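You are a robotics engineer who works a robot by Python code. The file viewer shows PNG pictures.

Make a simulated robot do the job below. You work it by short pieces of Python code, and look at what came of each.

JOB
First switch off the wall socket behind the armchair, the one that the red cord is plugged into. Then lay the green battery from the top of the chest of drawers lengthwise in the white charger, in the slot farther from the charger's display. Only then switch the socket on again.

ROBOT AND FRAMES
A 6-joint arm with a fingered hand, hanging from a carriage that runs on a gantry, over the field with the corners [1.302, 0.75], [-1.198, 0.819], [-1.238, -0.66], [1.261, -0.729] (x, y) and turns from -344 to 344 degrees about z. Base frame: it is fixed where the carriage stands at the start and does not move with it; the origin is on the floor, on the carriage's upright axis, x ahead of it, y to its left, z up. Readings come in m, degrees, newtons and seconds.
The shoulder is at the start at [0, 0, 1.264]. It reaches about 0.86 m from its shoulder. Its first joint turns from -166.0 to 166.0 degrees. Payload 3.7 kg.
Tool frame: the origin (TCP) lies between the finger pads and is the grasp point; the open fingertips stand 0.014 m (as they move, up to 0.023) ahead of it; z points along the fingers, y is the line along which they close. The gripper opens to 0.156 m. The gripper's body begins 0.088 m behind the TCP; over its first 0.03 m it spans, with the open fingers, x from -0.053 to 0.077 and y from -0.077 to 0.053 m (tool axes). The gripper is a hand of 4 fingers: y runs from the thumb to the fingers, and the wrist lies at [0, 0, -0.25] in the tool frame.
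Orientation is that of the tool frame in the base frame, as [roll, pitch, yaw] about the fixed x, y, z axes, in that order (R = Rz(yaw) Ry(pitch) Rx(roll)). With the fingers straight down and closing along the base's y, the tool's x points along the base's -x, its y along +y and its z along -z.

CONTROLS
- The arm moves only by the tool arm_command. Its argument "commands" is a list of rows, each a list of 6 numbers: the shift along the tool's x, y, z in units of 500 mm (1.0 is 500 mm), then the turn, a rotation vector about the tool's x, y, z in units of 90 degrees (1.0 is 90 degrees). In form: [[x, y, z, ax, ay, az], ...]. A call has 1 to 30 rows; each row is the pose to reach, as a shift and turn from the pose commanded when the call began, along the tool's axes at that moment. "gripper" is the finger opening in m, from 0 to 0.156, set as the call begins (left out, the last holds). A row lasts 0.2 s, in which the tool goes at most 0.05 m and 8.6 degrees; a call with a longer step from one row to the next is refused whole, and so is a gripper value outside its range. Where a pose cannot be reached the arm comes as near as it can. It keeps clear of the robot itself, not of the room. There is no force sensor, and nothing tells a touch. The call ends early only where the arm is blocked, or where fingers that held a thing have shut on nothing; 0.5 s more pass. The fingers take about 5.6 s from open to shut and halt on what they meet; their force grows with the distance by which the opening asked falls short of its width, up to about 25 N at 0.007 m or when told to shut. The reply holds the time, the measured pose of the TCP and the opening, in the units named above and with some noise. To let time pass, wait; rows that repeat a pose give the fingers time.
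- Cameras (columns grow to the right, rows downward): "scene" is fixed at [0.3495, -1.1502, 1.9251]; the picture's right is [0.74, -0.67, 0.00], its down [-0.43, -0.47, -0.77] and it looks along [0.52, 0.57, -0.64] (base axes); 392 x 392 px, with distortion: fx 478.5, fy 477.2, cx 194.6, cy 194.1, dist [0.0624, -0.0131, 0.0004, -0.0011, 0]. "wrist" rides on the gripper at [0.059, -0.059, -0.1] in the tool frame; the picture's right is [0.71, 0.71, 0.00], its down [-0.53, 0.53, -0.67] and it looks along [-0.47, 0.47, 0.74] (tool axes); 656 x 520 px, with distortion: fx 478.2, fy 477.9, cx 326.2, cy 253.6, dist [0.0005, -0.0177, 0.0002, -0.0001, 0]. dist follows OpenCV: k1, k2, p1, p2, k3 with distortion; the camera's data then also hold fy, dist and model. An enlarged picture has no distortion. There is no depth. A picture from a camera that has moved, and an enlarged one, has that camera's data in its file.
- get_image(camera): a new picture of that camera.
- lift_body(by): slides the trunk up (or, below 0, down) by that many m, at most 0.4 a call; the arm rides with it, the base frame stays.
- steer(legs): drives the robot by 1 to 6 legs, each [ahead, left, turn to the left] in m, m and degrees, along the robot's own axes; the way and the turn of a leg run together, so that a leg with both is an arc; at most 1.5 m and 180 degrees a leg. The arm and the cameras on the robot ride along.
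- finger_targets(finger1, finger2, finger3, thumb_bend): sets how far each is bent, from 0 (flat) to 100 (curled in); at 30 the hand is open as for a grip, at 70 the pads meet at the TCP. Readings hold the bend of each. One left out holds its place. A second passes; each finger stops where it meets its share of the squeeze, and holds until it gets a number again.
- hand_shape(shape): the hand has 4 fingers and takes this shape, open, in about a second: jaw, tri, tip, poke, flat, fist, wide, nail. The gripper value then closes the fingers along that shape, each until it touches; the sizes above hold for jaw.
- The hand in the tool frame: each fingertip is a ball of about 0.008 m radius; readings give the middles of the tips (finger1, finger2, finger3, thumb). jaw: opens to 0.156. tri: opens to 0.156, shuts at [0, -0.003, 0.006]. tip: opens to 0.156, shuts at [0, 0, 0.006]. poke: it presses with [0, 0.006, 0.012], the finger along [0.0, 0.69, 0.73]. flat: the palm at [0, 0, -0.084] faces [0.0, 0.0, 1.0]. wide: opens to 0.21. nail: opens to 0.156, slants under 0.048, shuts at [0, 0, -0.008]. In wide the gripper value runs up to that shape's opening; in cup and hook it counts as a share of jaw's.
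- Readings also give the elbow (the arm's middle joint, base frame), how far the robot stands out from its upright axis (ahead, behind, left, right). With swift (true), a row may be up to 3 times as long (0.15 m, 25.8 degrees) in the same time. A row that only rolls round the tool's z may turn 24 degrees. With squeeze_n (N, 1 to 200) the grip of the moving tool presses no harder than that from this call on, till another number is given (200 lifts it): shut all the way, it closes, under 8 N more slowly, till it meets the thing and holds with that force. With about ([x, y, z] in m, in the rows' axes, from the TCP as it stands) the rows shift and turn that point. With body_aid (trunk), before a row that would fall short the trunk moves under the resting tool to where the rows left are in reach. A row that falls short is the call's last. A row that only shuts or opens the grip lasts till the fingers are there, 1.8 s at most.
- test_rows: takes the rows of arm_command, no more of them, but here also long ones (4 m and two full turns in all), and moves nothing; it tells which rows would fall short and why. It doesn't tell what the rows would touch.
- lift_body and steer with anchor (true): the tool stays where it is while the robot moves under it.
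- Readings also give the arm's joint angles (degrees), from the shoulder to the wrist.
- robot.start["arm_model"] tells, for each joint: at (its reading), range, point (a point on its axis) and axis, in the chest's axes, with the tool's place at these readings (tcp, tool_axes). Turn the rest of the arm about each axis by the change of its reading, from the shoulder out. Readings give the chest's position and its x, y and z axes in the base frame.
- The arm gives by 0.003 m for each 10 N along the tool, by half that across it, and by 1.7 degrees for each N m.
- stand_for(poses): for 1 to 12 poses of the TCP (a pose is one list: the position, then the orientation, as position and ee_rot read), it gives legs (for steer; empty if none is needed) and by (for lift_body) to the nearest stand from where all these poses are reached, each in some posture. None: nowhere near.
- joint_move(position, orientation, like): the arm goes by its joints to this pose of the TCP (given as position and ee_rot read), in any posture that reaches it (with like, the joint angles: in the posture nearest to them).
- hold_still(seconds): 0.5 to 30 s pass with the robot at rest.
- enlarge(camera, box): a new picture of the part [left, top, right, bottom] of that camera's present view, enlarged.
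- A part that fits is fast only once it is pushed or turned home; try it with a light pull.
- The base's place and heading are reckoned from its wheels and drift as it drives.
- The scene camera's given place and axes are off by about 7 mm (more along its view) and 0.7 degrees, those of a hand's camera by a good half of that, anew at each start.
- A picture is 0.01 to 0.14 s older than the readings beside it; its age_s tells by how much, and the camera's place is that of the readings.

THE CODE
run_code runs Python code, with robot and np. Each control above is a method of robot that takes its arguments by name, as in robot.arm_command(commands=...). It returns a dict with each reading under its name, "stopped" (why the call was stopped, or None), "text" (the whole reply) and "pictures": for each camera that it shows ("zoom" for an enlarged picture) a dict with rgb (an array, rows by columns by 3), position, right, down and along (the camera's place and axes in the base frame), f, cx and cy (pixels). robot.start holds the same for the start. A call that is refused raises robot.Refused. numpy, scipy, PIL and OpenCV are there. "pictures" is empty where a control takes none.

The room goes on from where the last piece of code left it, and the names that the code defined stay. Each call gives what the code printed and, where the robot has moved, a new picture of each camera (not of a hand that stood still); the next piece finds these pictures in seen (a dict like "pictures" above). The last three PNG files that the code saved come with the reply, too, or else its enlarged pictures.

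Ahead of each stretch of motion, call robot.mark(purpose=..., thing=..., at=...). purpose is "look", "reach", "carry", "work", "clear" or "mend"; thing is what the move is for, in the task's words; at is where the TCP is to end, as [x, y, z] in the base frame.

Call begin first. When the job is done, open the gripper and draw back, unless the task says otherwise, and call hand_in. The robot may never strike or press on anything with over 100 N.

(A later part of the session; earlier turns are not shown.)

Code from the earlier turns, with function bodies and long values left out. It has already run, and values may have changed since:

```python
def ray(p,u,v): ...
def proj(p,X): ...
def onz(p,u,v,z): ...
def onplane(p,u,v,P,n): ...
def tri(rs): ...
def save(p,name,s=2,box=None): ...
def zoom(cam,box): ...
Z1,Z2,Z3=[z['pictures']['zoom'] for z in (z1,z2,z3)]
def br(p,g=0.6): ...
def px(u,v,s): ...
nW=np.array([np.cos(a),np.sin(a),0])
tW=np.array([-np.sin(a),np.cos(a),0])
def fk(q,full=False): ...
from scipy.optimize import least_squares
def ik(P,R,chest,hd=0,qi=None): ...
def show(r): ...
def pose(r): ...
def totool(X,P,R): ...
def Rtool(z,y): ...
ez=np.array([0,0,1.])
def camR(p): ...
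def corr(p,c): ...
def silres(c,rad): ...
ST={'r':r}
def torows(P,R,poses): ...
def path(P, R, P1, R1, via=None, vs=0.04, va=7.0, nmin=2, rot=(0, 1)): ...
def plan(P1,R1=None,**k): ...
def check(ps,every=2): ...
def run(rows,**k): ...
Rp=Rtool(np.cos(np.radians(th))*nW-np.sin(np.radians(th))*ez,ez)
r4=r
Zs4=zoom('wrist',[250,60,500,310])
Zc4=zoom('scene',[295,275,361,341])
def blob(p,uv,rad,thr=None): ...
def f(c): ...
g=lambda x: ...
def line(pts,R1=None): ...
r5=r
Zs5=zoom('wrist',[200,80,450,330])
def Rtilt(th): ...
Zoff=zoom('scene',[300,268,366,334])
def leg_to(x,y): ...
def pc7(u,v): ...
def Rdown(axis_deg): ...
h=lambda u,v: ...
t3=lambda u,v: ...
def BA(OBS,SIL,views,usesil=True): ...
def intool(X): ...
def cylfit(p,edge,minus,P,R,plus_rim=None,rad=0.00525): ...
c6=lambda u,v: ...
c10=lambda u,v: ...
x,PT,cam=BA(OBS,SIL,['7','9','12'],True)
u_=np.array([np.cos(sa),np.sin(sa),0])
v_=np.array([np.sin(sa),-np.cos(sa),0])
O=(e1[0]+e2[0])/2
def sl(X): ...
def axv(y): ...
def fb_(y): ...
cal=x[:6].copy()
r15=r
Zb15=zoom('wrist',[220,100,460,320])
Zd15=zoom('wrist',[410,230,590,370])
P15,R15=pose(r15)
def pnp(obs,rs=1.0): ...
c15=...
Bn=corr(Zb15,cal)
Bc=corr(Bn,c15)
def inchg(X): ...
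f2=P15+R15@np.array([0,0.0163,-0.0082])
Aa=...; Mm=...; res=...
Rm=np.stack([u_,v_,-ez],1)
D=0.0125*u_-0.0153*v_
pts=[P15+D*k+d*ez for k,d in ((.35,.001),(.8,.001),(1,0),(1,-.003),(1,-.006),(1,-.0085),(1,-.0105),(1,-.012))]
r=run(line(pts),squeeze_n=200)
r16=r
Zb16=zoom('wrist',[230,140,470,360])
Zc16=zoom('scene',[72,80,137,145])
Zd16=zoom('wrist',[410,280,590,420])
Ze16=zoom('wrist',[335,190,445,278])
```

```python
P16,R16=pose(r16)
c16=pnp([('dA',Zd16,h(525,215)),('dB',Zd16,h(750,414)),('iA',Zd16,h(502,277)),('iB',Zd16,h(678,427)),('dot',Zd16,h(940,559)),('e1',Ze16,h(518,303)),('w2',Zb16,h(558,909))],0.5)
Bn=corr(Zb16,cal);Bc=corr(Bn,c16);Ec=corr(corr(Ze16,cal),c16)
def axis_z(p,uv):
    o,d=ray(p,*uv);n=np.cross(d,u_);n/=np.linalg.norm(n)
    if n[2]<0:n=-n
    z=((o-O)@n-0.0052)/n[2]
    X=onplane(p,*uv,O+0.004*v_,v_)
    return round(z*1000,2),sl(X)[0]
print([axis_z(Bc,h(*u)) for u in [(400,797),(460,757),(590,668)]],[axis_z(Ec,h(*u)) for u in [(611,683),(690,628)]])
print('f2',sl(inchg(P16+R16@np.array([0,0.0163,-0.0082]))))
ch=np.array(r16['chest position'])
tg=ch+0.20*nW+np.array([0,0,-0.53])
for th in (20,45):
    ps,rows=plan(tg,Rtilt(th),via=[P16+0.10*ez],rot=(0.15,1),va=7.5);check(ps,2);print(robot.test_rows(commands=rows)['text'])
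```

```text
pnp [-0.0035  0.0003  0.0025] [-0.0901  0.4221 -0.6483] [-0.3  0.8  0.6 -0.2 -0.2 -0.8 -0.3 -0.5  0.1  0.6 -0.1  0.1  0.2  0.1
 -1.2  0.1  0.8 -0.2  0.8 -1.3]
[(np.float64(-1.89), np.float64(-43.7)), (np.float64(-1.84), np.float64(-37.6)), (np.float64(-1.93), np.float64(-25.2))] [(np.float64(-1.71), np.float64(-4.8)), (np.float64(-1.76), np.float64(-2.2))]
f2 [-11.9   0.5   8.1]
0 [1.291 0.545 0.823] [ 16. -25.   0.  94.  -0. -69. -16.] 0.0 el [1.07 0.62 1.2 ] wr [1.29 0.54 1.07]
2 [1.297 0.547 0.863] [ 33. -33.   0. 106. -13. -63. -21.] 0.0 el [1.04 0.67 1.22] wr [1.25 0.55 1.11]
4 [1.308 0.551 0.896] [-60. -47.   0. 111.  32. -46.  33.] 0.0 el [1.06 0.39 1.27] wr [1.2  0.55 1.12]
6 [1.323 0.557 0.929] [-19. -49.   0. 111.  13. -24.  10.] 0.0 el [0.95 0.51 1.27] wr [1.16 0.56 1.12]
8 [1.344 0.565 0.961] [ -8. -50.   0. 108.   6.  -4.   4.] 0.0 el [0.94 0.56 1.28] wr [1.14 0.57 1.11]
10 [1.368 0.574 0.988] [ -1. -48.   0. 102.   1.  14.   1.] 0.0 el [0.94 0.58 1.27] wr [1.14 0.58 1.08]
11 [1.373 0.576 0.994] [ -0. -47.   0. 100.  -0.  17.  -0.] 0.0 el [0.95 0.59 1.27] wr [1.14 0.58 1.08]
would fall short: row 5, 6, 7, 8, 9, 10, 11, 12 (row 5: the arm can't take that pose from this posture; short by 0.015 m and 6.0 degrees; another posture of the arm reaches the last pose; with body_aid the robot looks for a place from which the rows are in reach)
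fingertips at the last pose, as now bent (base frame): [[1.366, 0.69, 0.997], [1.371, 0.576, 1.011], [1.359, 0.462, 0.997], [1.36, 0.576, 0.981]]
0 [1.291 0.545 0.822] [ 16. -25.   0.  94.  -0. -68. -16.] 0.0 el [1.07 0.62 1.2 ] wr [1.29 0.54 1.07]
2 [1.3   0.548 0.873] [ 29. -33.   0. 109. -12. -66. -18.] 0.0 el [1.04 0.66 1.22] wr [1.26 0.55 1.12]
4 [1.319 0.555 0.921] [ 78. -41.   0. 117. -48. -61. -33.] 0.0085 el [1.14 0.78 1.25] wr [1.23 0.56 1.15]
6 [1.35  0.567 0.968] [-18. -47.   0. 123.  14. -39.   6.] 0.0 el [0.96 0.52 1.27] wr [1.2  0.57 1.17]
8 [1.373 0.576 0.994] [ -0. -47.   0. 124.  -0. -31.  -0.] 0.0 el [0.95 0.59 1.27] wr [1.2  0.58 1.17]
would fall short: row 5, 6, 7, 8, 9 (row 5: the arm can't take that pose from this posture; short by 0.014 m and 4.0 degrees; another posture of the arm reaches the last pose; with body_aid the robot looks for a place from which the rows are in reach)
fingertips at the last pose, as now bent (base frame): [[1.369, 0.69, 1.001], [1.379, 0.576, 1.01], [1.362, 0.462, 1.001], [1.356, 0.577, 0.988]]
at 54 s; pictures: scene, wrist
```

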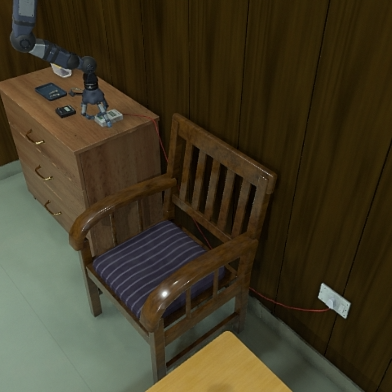

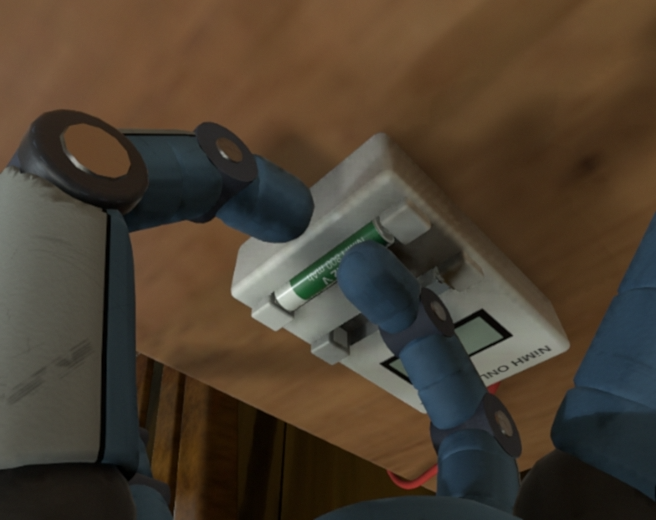

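```python
tg=ch+0.225*nW+np.array([0,0,-0.565])
ps,rows=plan(tg,Rtilt(68),via=[P16+0.075*ez],rot=(0.2,1),vs=0.035);check(ps,2)
t=robot.test_rows(commands=rows)['text'];print(t)
assert t.startswith('every row')
robot.mark(purpose='clear',thing='green battery in the charger',at=[float(v) for v in tg])
r=run(rows);r17=r
Zc17=zoom('scene',[78,84,143,149]);save(br(Zc17,.8),'c.png',5,box=(80,110,330,280))
```

```text
0 [1.291 0.545 0.82 ] [ 16. -25.   0.  93.  -0. -68. -16.] 0.0 el [1.07 0.62 1.2 ] wr [1.29 0.54 1.07]
2 [1.31  0.55  0.872] [ 18. -30.   0. 107.  -6. -72. -12.] 0.0 el [1.04 0.63 1.21] wr [1.28 0.55 1.12]
4 [1.347 0.561 0.918] [ 16. -32.   0. 117. -13. -71.  -4.] 0.0 el [1.03 0.63 1.22] wr [1.28 0.56 1.16]
6 [1.389 0.573 0.953] [  3. -30.   0. 122.  -4. -71.   0.] 0.0 el [1.03 0.59 1.21] wr [1.3  0.58 1.19]
7 [1.398 0.575 0.959] [ -0. -29.   0. 123.   0. -71.  -0.] 0.0 el [1.04 0.59 1.21] wr [1.3  0.58 1.19]
every row is in reach
fingertips at the last pose, as now bent (base frame): [[1.397, 0.69, 0.968], [1.41, 0.575, 0.972], [1.391, 0.462, 0.969], [1.38, 0.576, 0.96]]
{'stopped': None, 'clock': 55.5, 'position': [1.3985, 0.577, 0.9593], 'ee_rot': [158.7, 0.1, 88.2], 'grip_width': 0.0178, 'shape': 'nail', 'bend': [4.0, 71.0, 3.0, 60.0], 'fingertips': [[0.1138, -0.0002, -0.011], [0.0002, 0.017, -0.0074], [-0.1149, 0.0, -0.0111], [-0.0003, -0.0164, -0.008]], 'joint angles': [-2.8, -28.9, 0.0, 122.6, 3.3, -72.4, -0.7], 'elbow': [1.041, 0.5798, 1.2099], "joints allow a turn about the tool's z of": [170.0, -170.0], 'trunk travel left (down, up)': [-0.591, 0.088], 'robot x, y, heading': [1.1727, 0.5832, -1.8], 'stands out': [0.316, 0.192, 0.128, 0.123], 'chest position': [1.173, 0.5816, 1.5239]}
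at 56 s; pictures: scene, wrist, c.png
```

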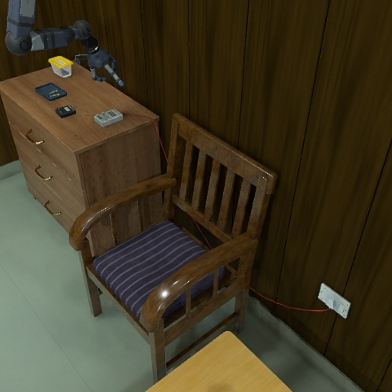

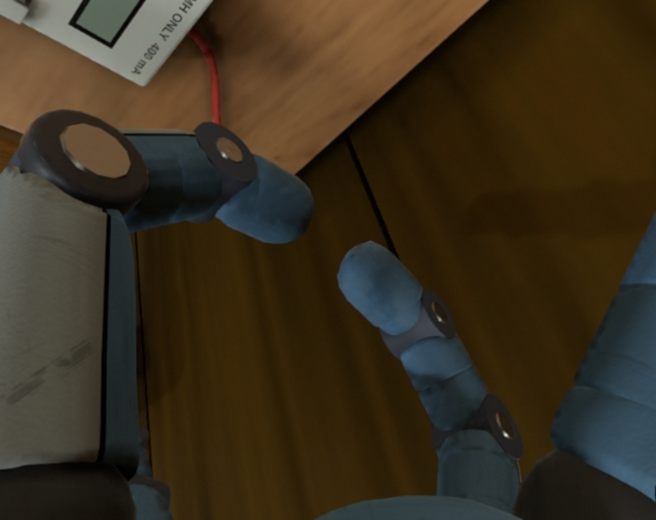

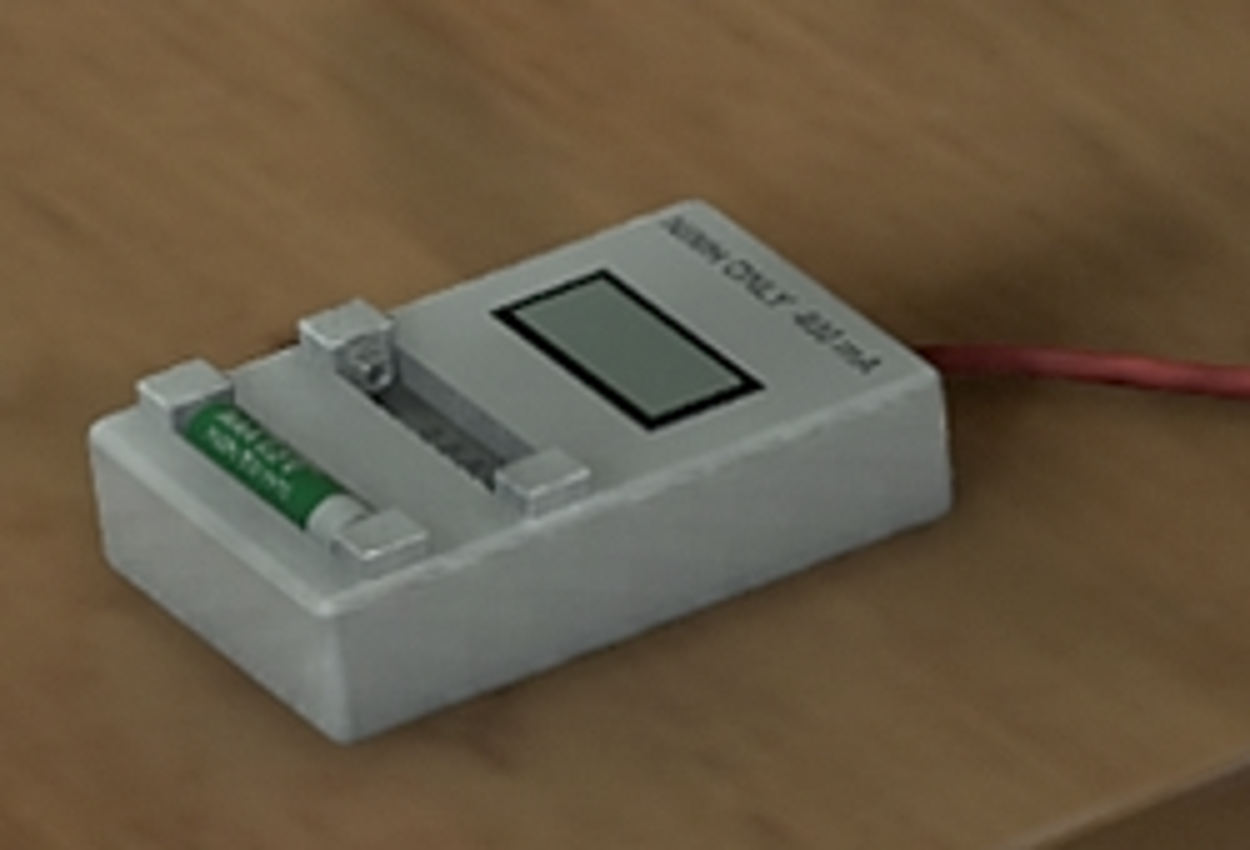

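```python
robot.mark(purpose='reach',thing='wall socket switch',at=[1.49,-0.693,0.439])
r=robot.hand_shape(shape='poke');ST['r']=r;show(r)
r=robot.steer(legs=[leg_to(1.075,-0.685)]);ST['r']=r;show(r)
```

```text
{'stopped': None, 'clock': 57.1, 'position': [1.3982, 0.5769, 0.9591], 'ee_rot': [158.6, 0.2, 88.2], 'grip_width': 0.0002, 'shape': 'poke', 'bend': [76.0, 76.0, 76.0, 91.0], 'fingertips': [[0.0207, -0.0001, -0.0287], [0.0006, 0.0219, -0.0305], [-0.0206, 0.001, -0.0291], [0.0003, 0.0008, 0.006]], 'joint angles': [-2.7, -29.0, 0.0, 122.6, 3.2, -72.2, -0.7], 'elbow': [1.041, 0.5811, 1.2104], 'trunk travel left (down, up)': [-0.591, 0.088], 'robot x, y, heading': [1.1727, 0.5832, -1.8], 'stands out': [0.316, 0.192, 0.094, 0.094], 'chest position': [1.173, 0.5817, 1.5239]}
{'stopped': None, 'clock': 63.5, 'position': [1.2987, -0.6835, 0.9604], 'ee_rot': [158.6, 0.2, 88.3], 'grip_width': 0.0002, 'shape': 'poke', 'bend': [76.0, 76.0, 77.0, 91.0], 'fingertips': [[0.0235, 0.0001, -0.0327], [-0.0003, 0.0225, -0.0323], [-0.0227, -0.0001, -0.0325], [0.0004, 0.0, 0.008]], 'joint angles': [-2.6, -29.0, 0.0, 122.6, 3.1, -72.2, -0.7], 'elbow': [0.9414, -0.6802, 1.2099], 'trunk travel left (down, up)': [-0.591, 0.088], 'robot x, y, heading': [1.0749, -0.6785, -1.9], 'stands out': [0.316, 0.192, 0.094, 0.094], 'chest position': [1.0748, -0.6782, 1.5249]}
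at 63 s; pictures: scene, wrist
```

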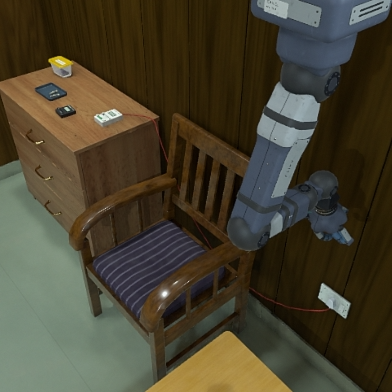

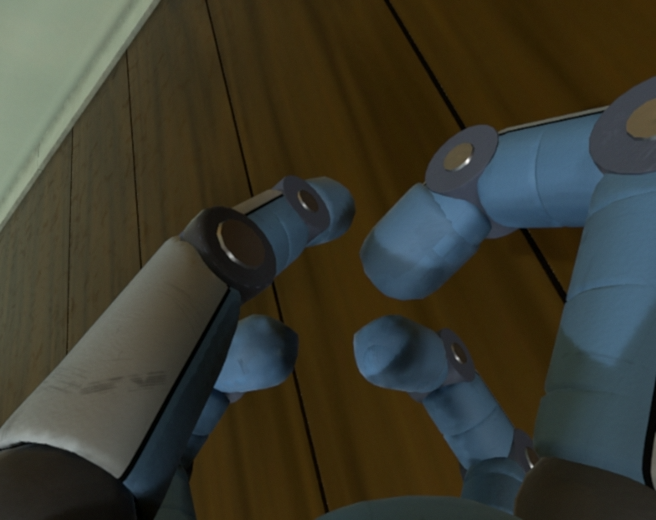

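```python
robot.mark(purpose='reach',thing='wall socket switch',at=[1.46,-0.693,0.439])
for b in (-0.4,-0.1):
    r=robot.lift_body(by=b);ST['r']=r
    assert r['stopped'] is None
show(r)
ps,rows=plan([1.46,-0.693,0.439],Rp,via=[[1.39,-0.69,0.44]],rot=(0,0.92),va=7.5);check(ps,2)
t=robot.test_rows(commands=rows)['text'];print(t)
assert t.startswith('every row')
r=run(rows);r18=r
Zs18=zoom('wrist',[250,80,500,330])
Zc18=zoom('scene',[295,275,361,341])
save(br(Zs18),'a.png',2);save(br(Zc18),'b.png',3)
```

```text
{'stopped': None, 'clock': 70.7, 'position': [1.3001, -0.683, 0.4597], 'ee_rot': [158.7, 0.2, 88.3], 'grip_width': 0.0002, 'shape': 'poke', 'bend': [76.0, 76.0, 77.0, 91.0], 'fingertips': [[0.0235, 0.0001, -0.0327], [-0.0003, 0.0225, -0.0323], [-0.0227, -0.0001, -0.0325], [0.0004, 0.0, 0.008]], 'joint angles': [-2.6, -29.0, 0.0, 122.8, 3.2, -72.4, -0.8], 'elbow': [0.9396, -0.68, 0.7094], 'trunk travel left (down, up)': [-0.091, 0.588], 'robot x, y, heading': [1.0749, -0.6786, -1.9], 'stands out': [0.316, 0.192, 0.094, 0.094], 'chest position': [1.0748, -0.6773, 1.0252]}
0 [ 1.309 -0.684  0.458] [ -2. -29.   0. 121.   3. -68.  -1.] 0.0 el [ 0.94 -0.68  0.71] wr [ 1.21 -0.68  0.69]
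2 [ 1.35  -0.687  0.45 ] [  0. -29.   0. 114.  -0. -48.  -0.] 0.0 el [ 0.94 -0.67  0.71] wr [ 1.2  -0.68  0.65]
4 [ 1.392 -0.689  0.444] [  2. -27.   0. 102.  -2. -25.  -1.] 0.0 el [ 0.95 -0.67  0.71] wr [ 1.2  -0.68  0.6 ]
6 [ 1.432 -0.692  0.44 ] [  3. -21.   0.  86.  -3.  -0.  -2.] 0.0 el [ 0.98 -0.67  0.7 ] wr [ 1.21 -0.69  0.55]
8 [ 1.46  -0.693  0.439] [  3. -16.   0.  76.  -3.  10.  -2.] 0.0 el [ 1.01 -0.67  0.69] wr [ 1.22 -0.69  0.52]
every row is in reach
fingertips at the last pose, as now bent (base frame): [[1.43, -0.669, 0.45], [1.437, -0.693, 0.471], [1.429, -0.715, 0.449], [1.466, -0.693, 0.436]]
{'stopped': None, 'clock': 73.2, 'position': [1.4589, -0.6941, 0.4401], 'ee_rot': [109.7, -0.1, 88.6], 'grip_width': 0.0002, 'shape': 'poke', 'bend': [76.0, 76.0, 77.0, 91.0], 'fingertips': [[0.0235, 0.0001, -0.0327], [-0.0003, 0.0225, -0.0323], [-0.0227, -0.0001, -0.0325], [0.0004, 0.0, 0.008]], 'joint angles': [4.4, -16.2, 0.0, 75.6, -4.6, 10.8, -2.4], 'elbow': [1.0162, -0.6698, 0.6896], "joints allow a turn about the tool's z of": [170.0, -170.0], 'trunk travel left (down, up)': [-0.091, 0.588], 'robot x, y, heading': [1.0749, -0.6786, -1.9], 'stands out': [0.402, 0.128, 0.094, 0.094], 'chest position': [1.0747, -0.6773, 1.0252]}
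at 73 s; pictures: scene, wrist, a.png, b.png
```

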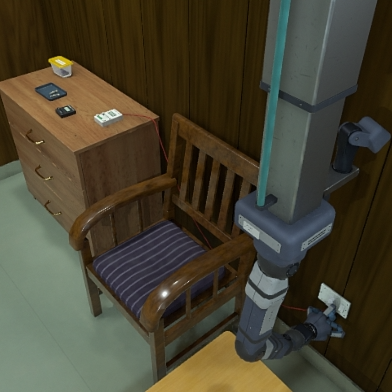

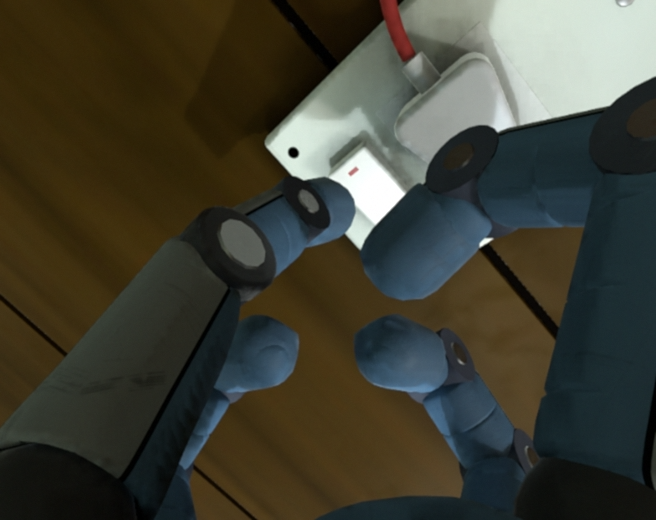

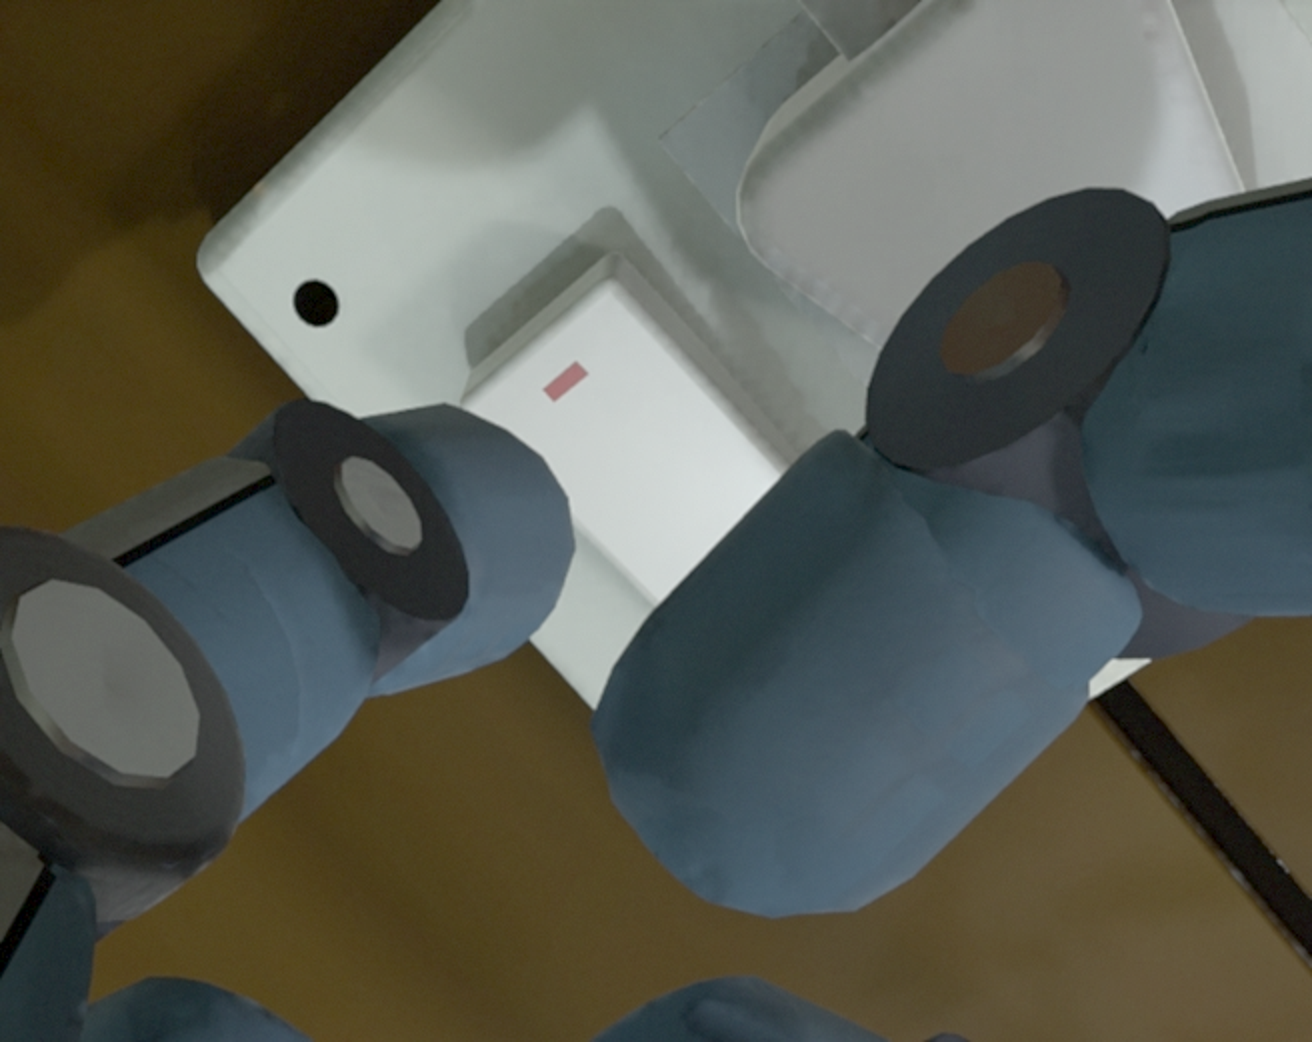

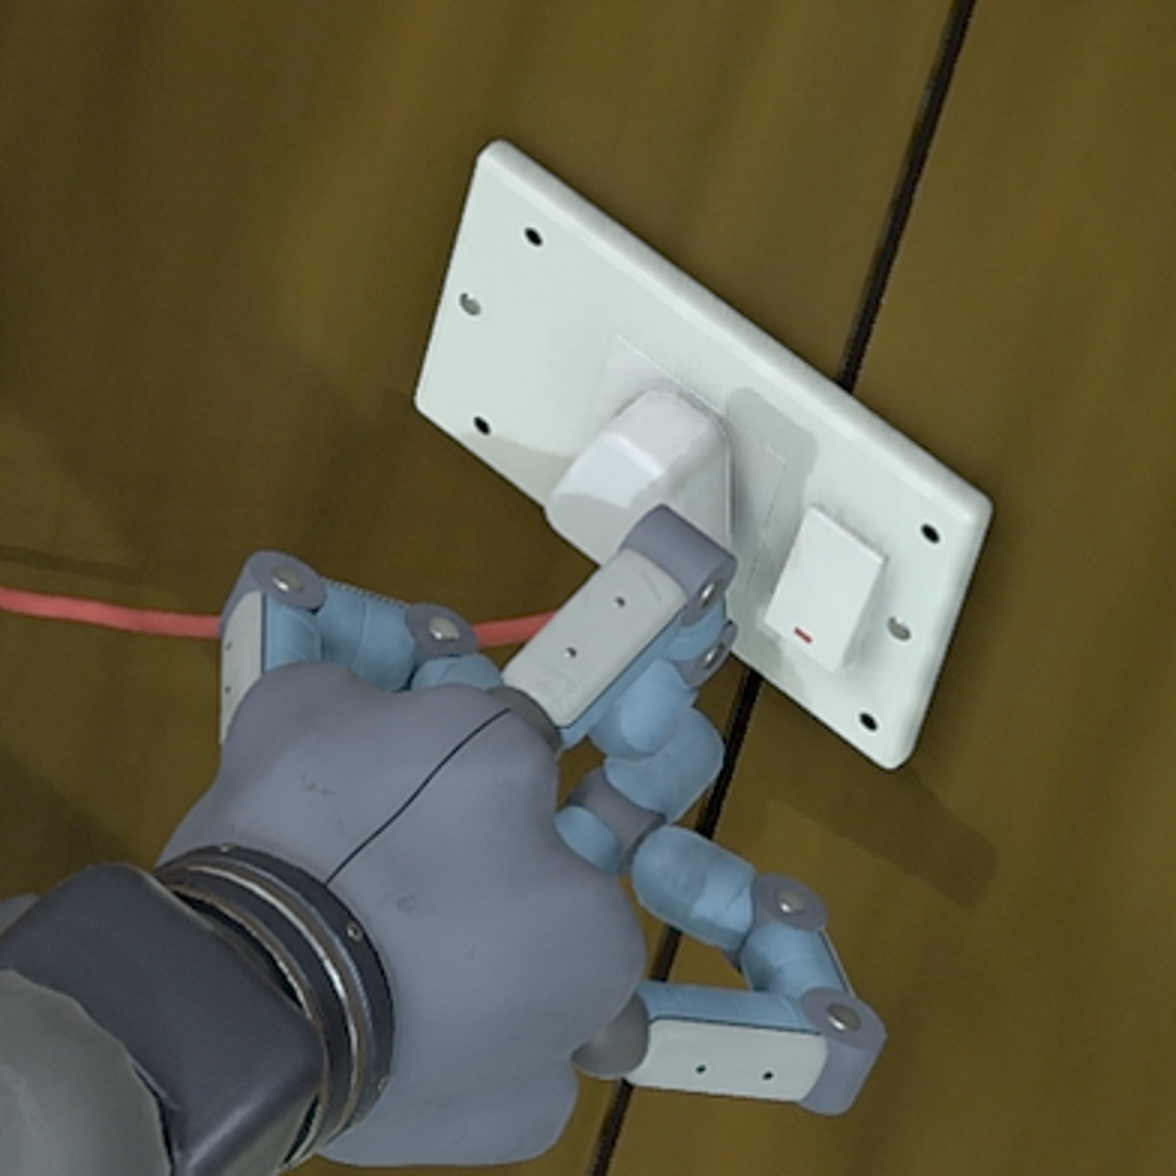

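```python
P4,R4=pose(r4);P18,R18=pose(r18);P5,R5=pose(r5)
Hb,e=tri([ray(corr(Zs4,cal),*h(167.5,238.5)),ray(corr(Zs5,cal),*h(196,226))]);print(Hb,e)
Hb=onplane(corr(Zs4,cal),*h(167.5,238.5),[1.511,-0.71,0.4],nW);print(Hb)
Ht=onplane(corr(Zs4,cal),*h(615,741),Hb,nW);print(Ht)
pins=[([0.067,0.011,-0.05],(288,513),(286,582)),([-0.067,0.011,-0.05],(844,954),(841,1018)),([-0.011,0.067,-0.05],(715,523),(709,592))]
def f(d):
    o=list((proj(corr(Zs18,cal),Hb-d)[0]-h(316,303))/3)
    for t,a_,b_ in pins:
        o+=list((proj(Zc18,P18+d+R18@t)[0]-proj(Zc4,P4+R4@t)[0])-(np.array(b_)-a_)/3)
    return o
s=least_squares(f,np.zeros(3),x_scale=.001);print('drift',s.x,s.fun.round(2));dr=s.x
tipn=P18+dr+R18@np.array([0,0.001,0.0065])
rc=(Hb+Ht)/2+0.016*tW
print('tip rel rocker centre: n',(tipn-rc)@nW,'t',(tipn-rc)@tW,'z',(tipn-rc)[2])
t5=P5+R5@np.array([0,0.001,0.0051]);print('first press',(t5-rc)@nW,(t5-rc)@tW,(t5-rc)[2])
```

```text
[ 1.5111 -0.7114  0.4196] [0.00029349525847631924, 0.00029349525847609465]
[ 1.511  -0.7112  0.4194]
[ 1.511  -0.7116  0.4831]
drift [-0.0005 -0.0002 -0.0002] [ 0.89 -0.15 -0.24 -1.04 -0.37  0.39  0.36 -0.29]
tip rel rocker centre: n -0.0465890626578619 t -0.00027735014109685576 z -0.012580785057220212
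first press -0.010302419762659304 0.0009916460708406022 0.00721246820312943
at 73 s; pictures: none, as the robot has not moved
```

```python
base=P18+0.0005*tW+0.002*ez
pts=[base+d*nW for d in (0.011,0.022,0.029,0.033,0.036,0.038,0.0395)]
robot.mark(purpose='work',thing='wall socket switch (on)',at=[float(v) for v in pts[-1]])
r=run(line(pts));r19=r
Zs19=zoom('wrist',[220,110,470,360])
Zd19=zoom('scene',[78,84,143,149])
save(br(Zs19),'a.png',1.5);save(Zd19,'c.png',5,box=(80,110,330,280))
```

```text
{'stopped': None, 'clock': 74.8, 'position': [1.497, -0.6948, 0.4402], 'ee_rot': [109.8, -0.1, 88.6], 'grip_width': 0.0002, 'shape': 'poke', 'bend': [76.0, 76.0, 77.0, 88.0], 'fingertips': [[0.0235, 0.0001, -0.0327], [-0.0003, 0.0225, -0.0323], [-0.0227, -0.0001, -0.0325], [0.0004, 0.0006, 0.0047]], 'joint angles': [2.4, -10.5, 0.0, 71.4, -2.7, 9.3, -1.3], 'elbow': [1.0485, -0.6766, 0.6833], "joints allow a turn about the tool's z of": [170.0, -170.0], 'trunk travel left (down, up)': [-0.091, 0.588], 'robot x, y, heading': [1.0749, -0.6786, -1.9], 'stands out': [0.439, 0.094, 0.094, 0.094], 'chest position': [1.0733, -0.6775, 1.0237]}
at 75 s; pictures: scene, wrist, a.png, c.png
```

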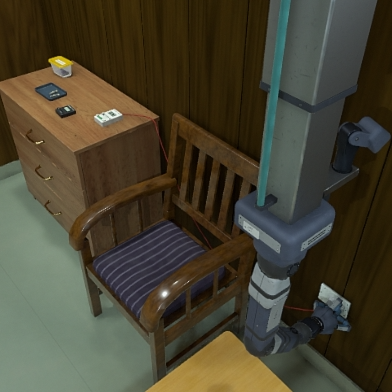

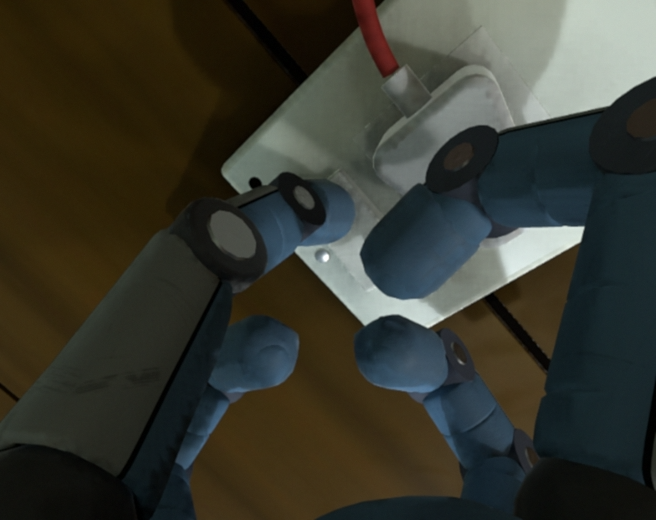

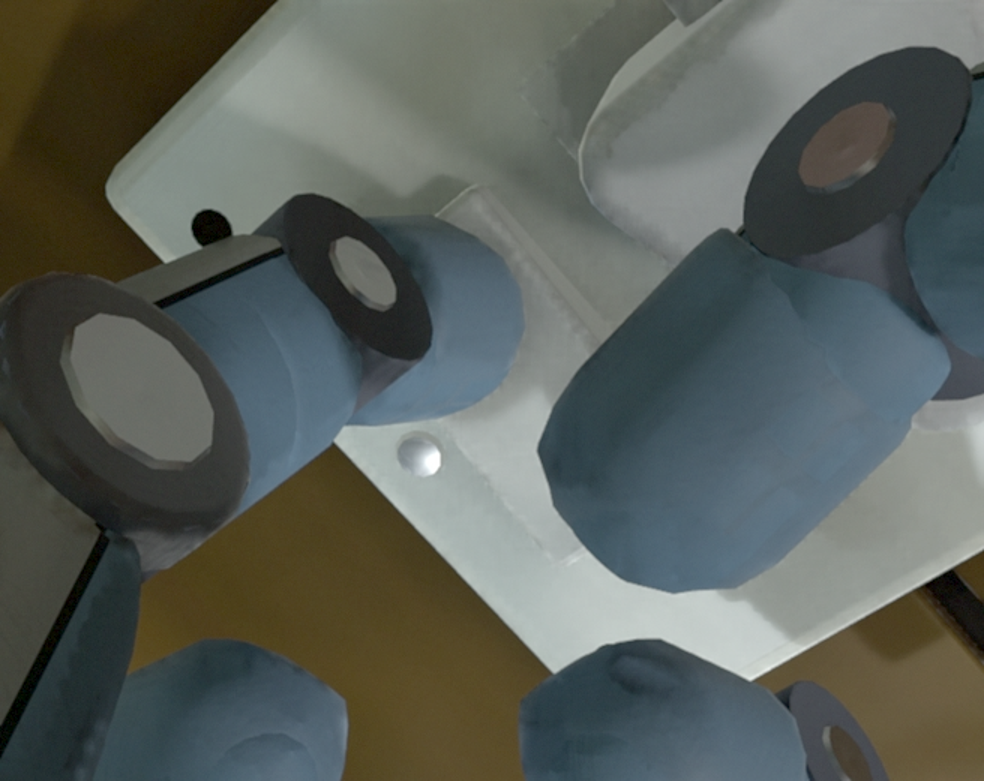

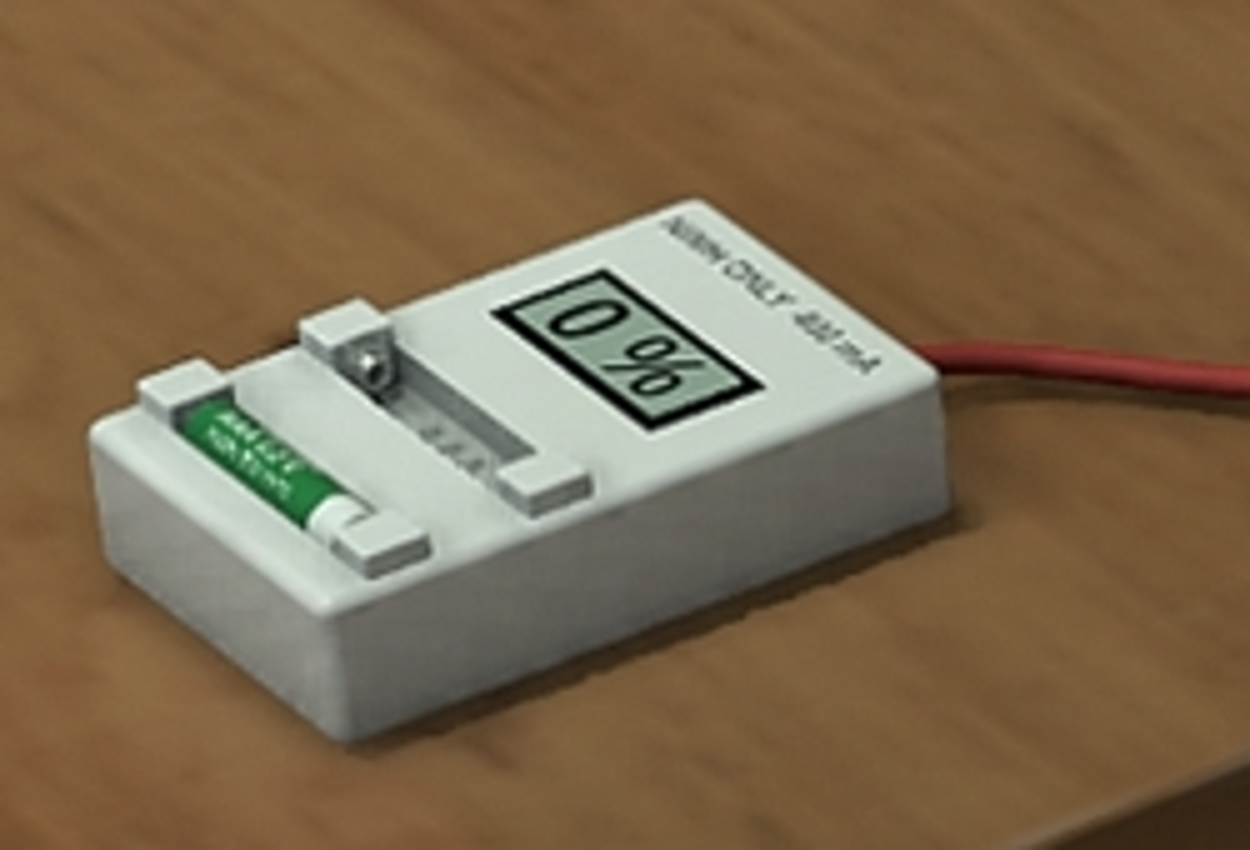

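```python
ps,rows=plan([1.365,-0.686,0.56],Rtilt(35),via=[[1.42,-0.692,0.44]],rot=(0.2,1));check(ps,2)
t=robot.test_rows(commands=rows)['text'];print(t)
assert t.startswith('every row')
robot.mark(purpose='clear',thing='wall socket switch',at=[1.365,-0.686,0.56])
r=run(rows)
assert r['stopped'] is None
r=robot.hand_shape(shape='jaw');ST['r']=r;show(r)
Zf1=zoom('scene',[20,45,150,175]);Zf2=zoom('scene',[300,268,366,334]);Zf3=zoom('scene',[80,85,145,150])
save(np.concatenate([Z1['rgb'],Zf1['rgb']],1),'a.png',2)
save(np.concatenate([Z2['rgb'],Zoff['rgb'],Zf2['rgb']],1),'b.png',1.4)
save(Zf3,'c.png',2.5)
```

```text
0 [ 1.484 -0.694  0.441] [  3. -13.   0.  74.  -4.   9.  -2.] 0.0 el [ 1.03 -0.67  0.68] wr [ 1.25 -0.69  0.53]
2 [ 1.428 -0.691  0.468] [  4. -24.   0.  94.  -4.  -5.  -2.] 0.0 el [ 0.97 -0.67  0.7 ] wr [ 1.2  -0.69  0.57]
4 [ 1.384 -0.688  0.523] [  4. -34.   0. 117.  -4. -25.  -1.] 0.0 el [ 0.91 -0.66  0.72] wr [ 1.17 -0.68  0.66]
6 [ 1.365 -0.686  0.56 ] [  2. -38.   0. 129.  -2. -36.   0.] 0.0 el [ 0.89 -0.67  0.73] wr [ 1.16 -0.68  0.7 ]
every row is in reach
fingertips at the last pose, as now bent (base frame): [[1.342, -0.661, 0.579], [1.354, -0.684, 0.598], [1.34, -0.707, 0.579], [1.371, -0.685, 0.558]]
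{'stopped': None, 'clock': 76.7, 'position': [1.3681, -0.6847, 0.5577], 'ee_rot': [125.2, -0.2, 88.3], 'grip_width': 0.0002, 'shape': 'poke', 'bend': [76.0, 76.0, 77.0, 90.0], 'fingertips': [[0.0235, 0.0001, -0.0327], [-0.0003, 0.0225, -0.0323], [-0.0227, -0.0001, -0.0325], [-0.0006, -0.0008, 0.0062]], 'joint angles': [-9.3, -37.3, 0.0, 128.5, 9.1, -36.4, 0.1], 'elbow': [0.8978, -0.7037, 0.7341], "joints allow a turn about the tool's z of": [170.0, -170.0], 'trunk travel left (down, up)': [-0.091, 0.588], 'robot x, y, heading': [1.0749, -0.6787, -1.9], 'stands out': [0.316, 0.241, 0.094, 0.094], 'chest position': [1.0747, -0.6787, 1.0244]}
{'stopped': None, 'clock': 77.6, 'position': [1.3681, -0.6849, 0.5577], 'ee_rot': [125.2, -0.2, 88.2], 'grip_width': 0.1506, 'shape': 'jaw', 'bend': [32.0, 32.0, 32.0, 31.0], 'fingertips': [[0.0823, -0.0007, 0.0074], [-0.0004, 0.0833, 0.0071], [-0.083, 0.0002, 0.0071], [0.0004, -0.0853, 0.0078]], 'joint angles': [-9.2, -37.3, 0.0, 128.5, 9.2, -36.2, 0.0], 'elbow': [0.8978, -0.7037, 0.7341], 'trunk travel left (down, up)': [-0.091, 0.588], 'robot x, y, heading': [1.0749, -0.6786, -1.9], 'stands out': [0.357, 0.241, 0.095, 0.094], 'chest position': [1.0745, -0.6786, 1.0244]}
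at 78 s; pictures: scene, wrist, a.png, b.png, c.png
```

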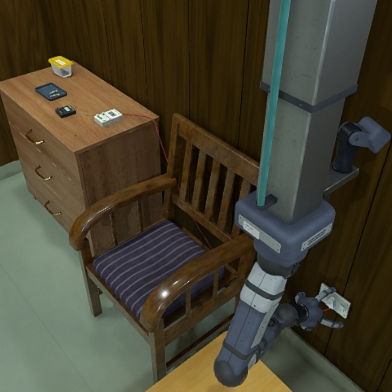

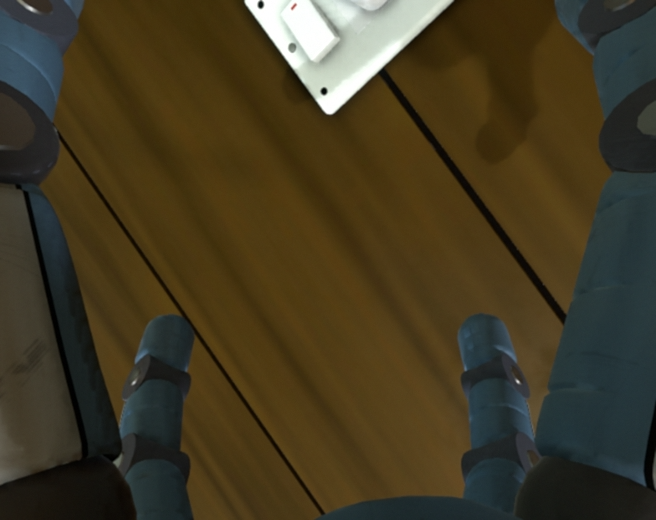

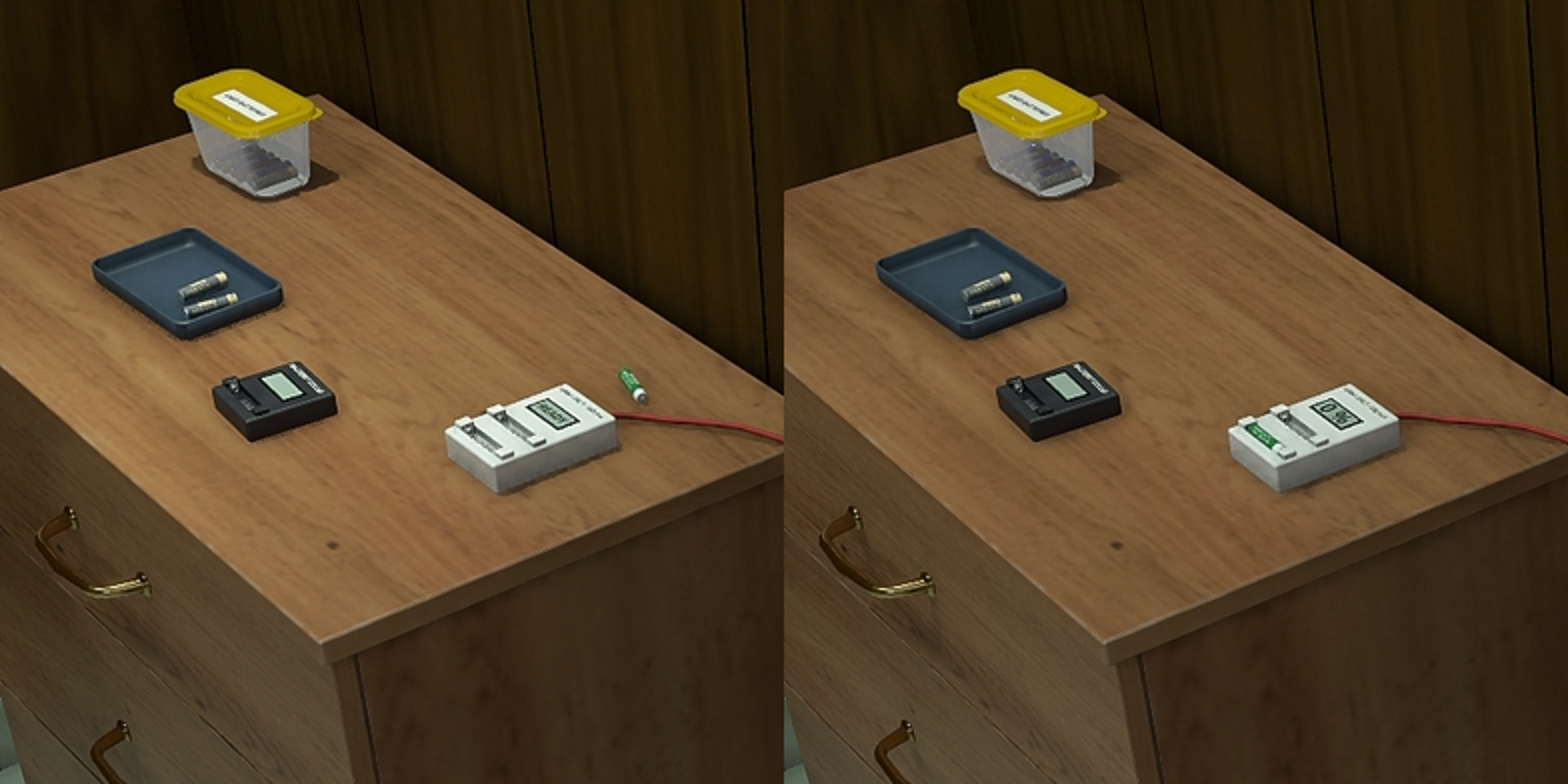

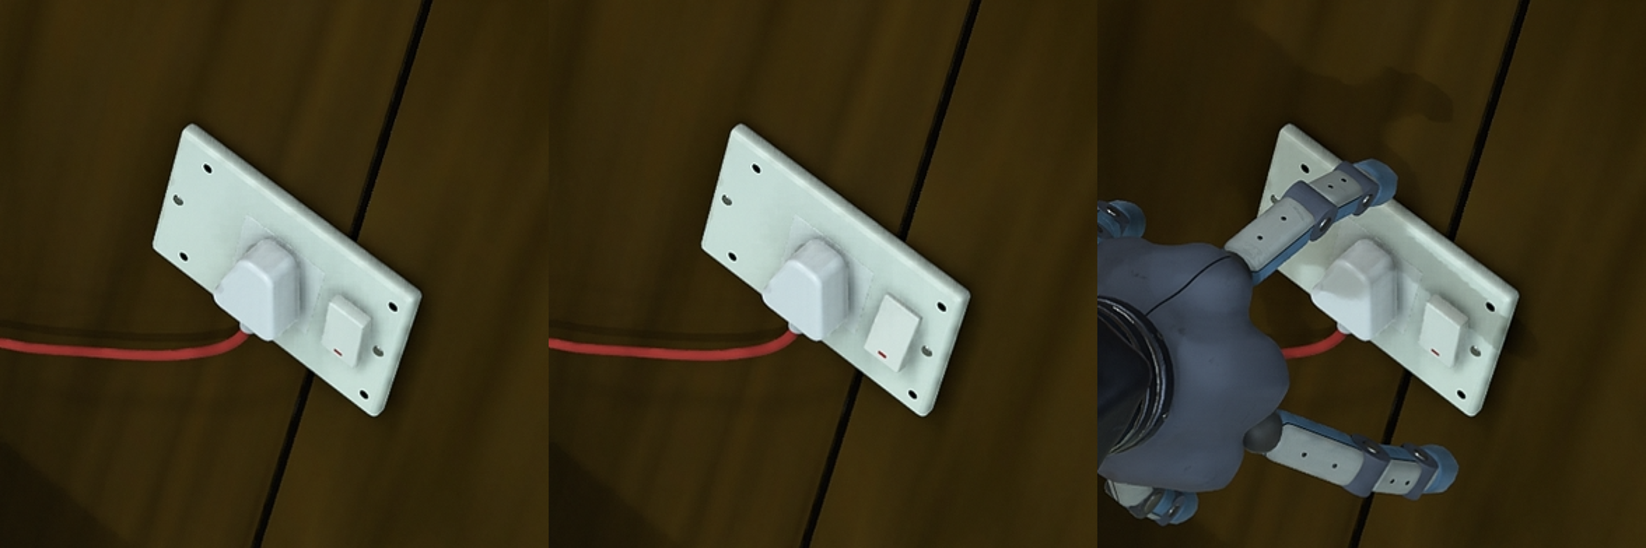

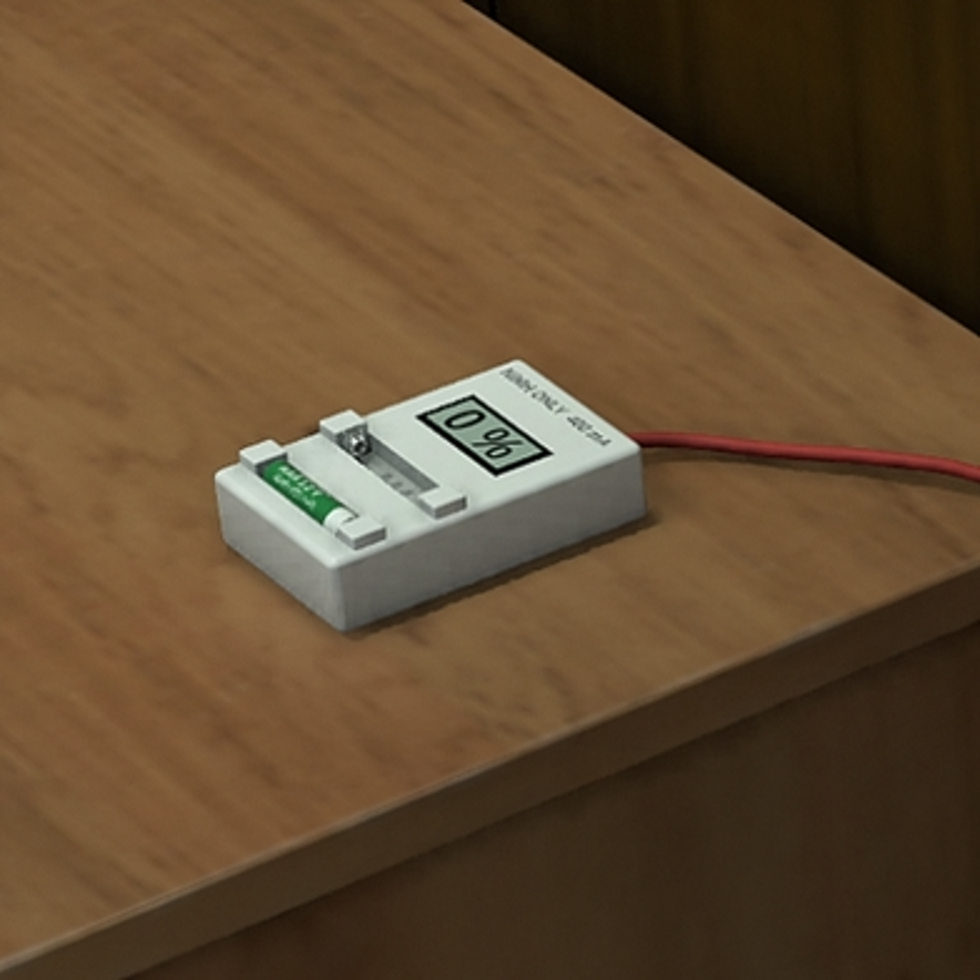

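Request:
hand_in()

```text
Handed in.
```

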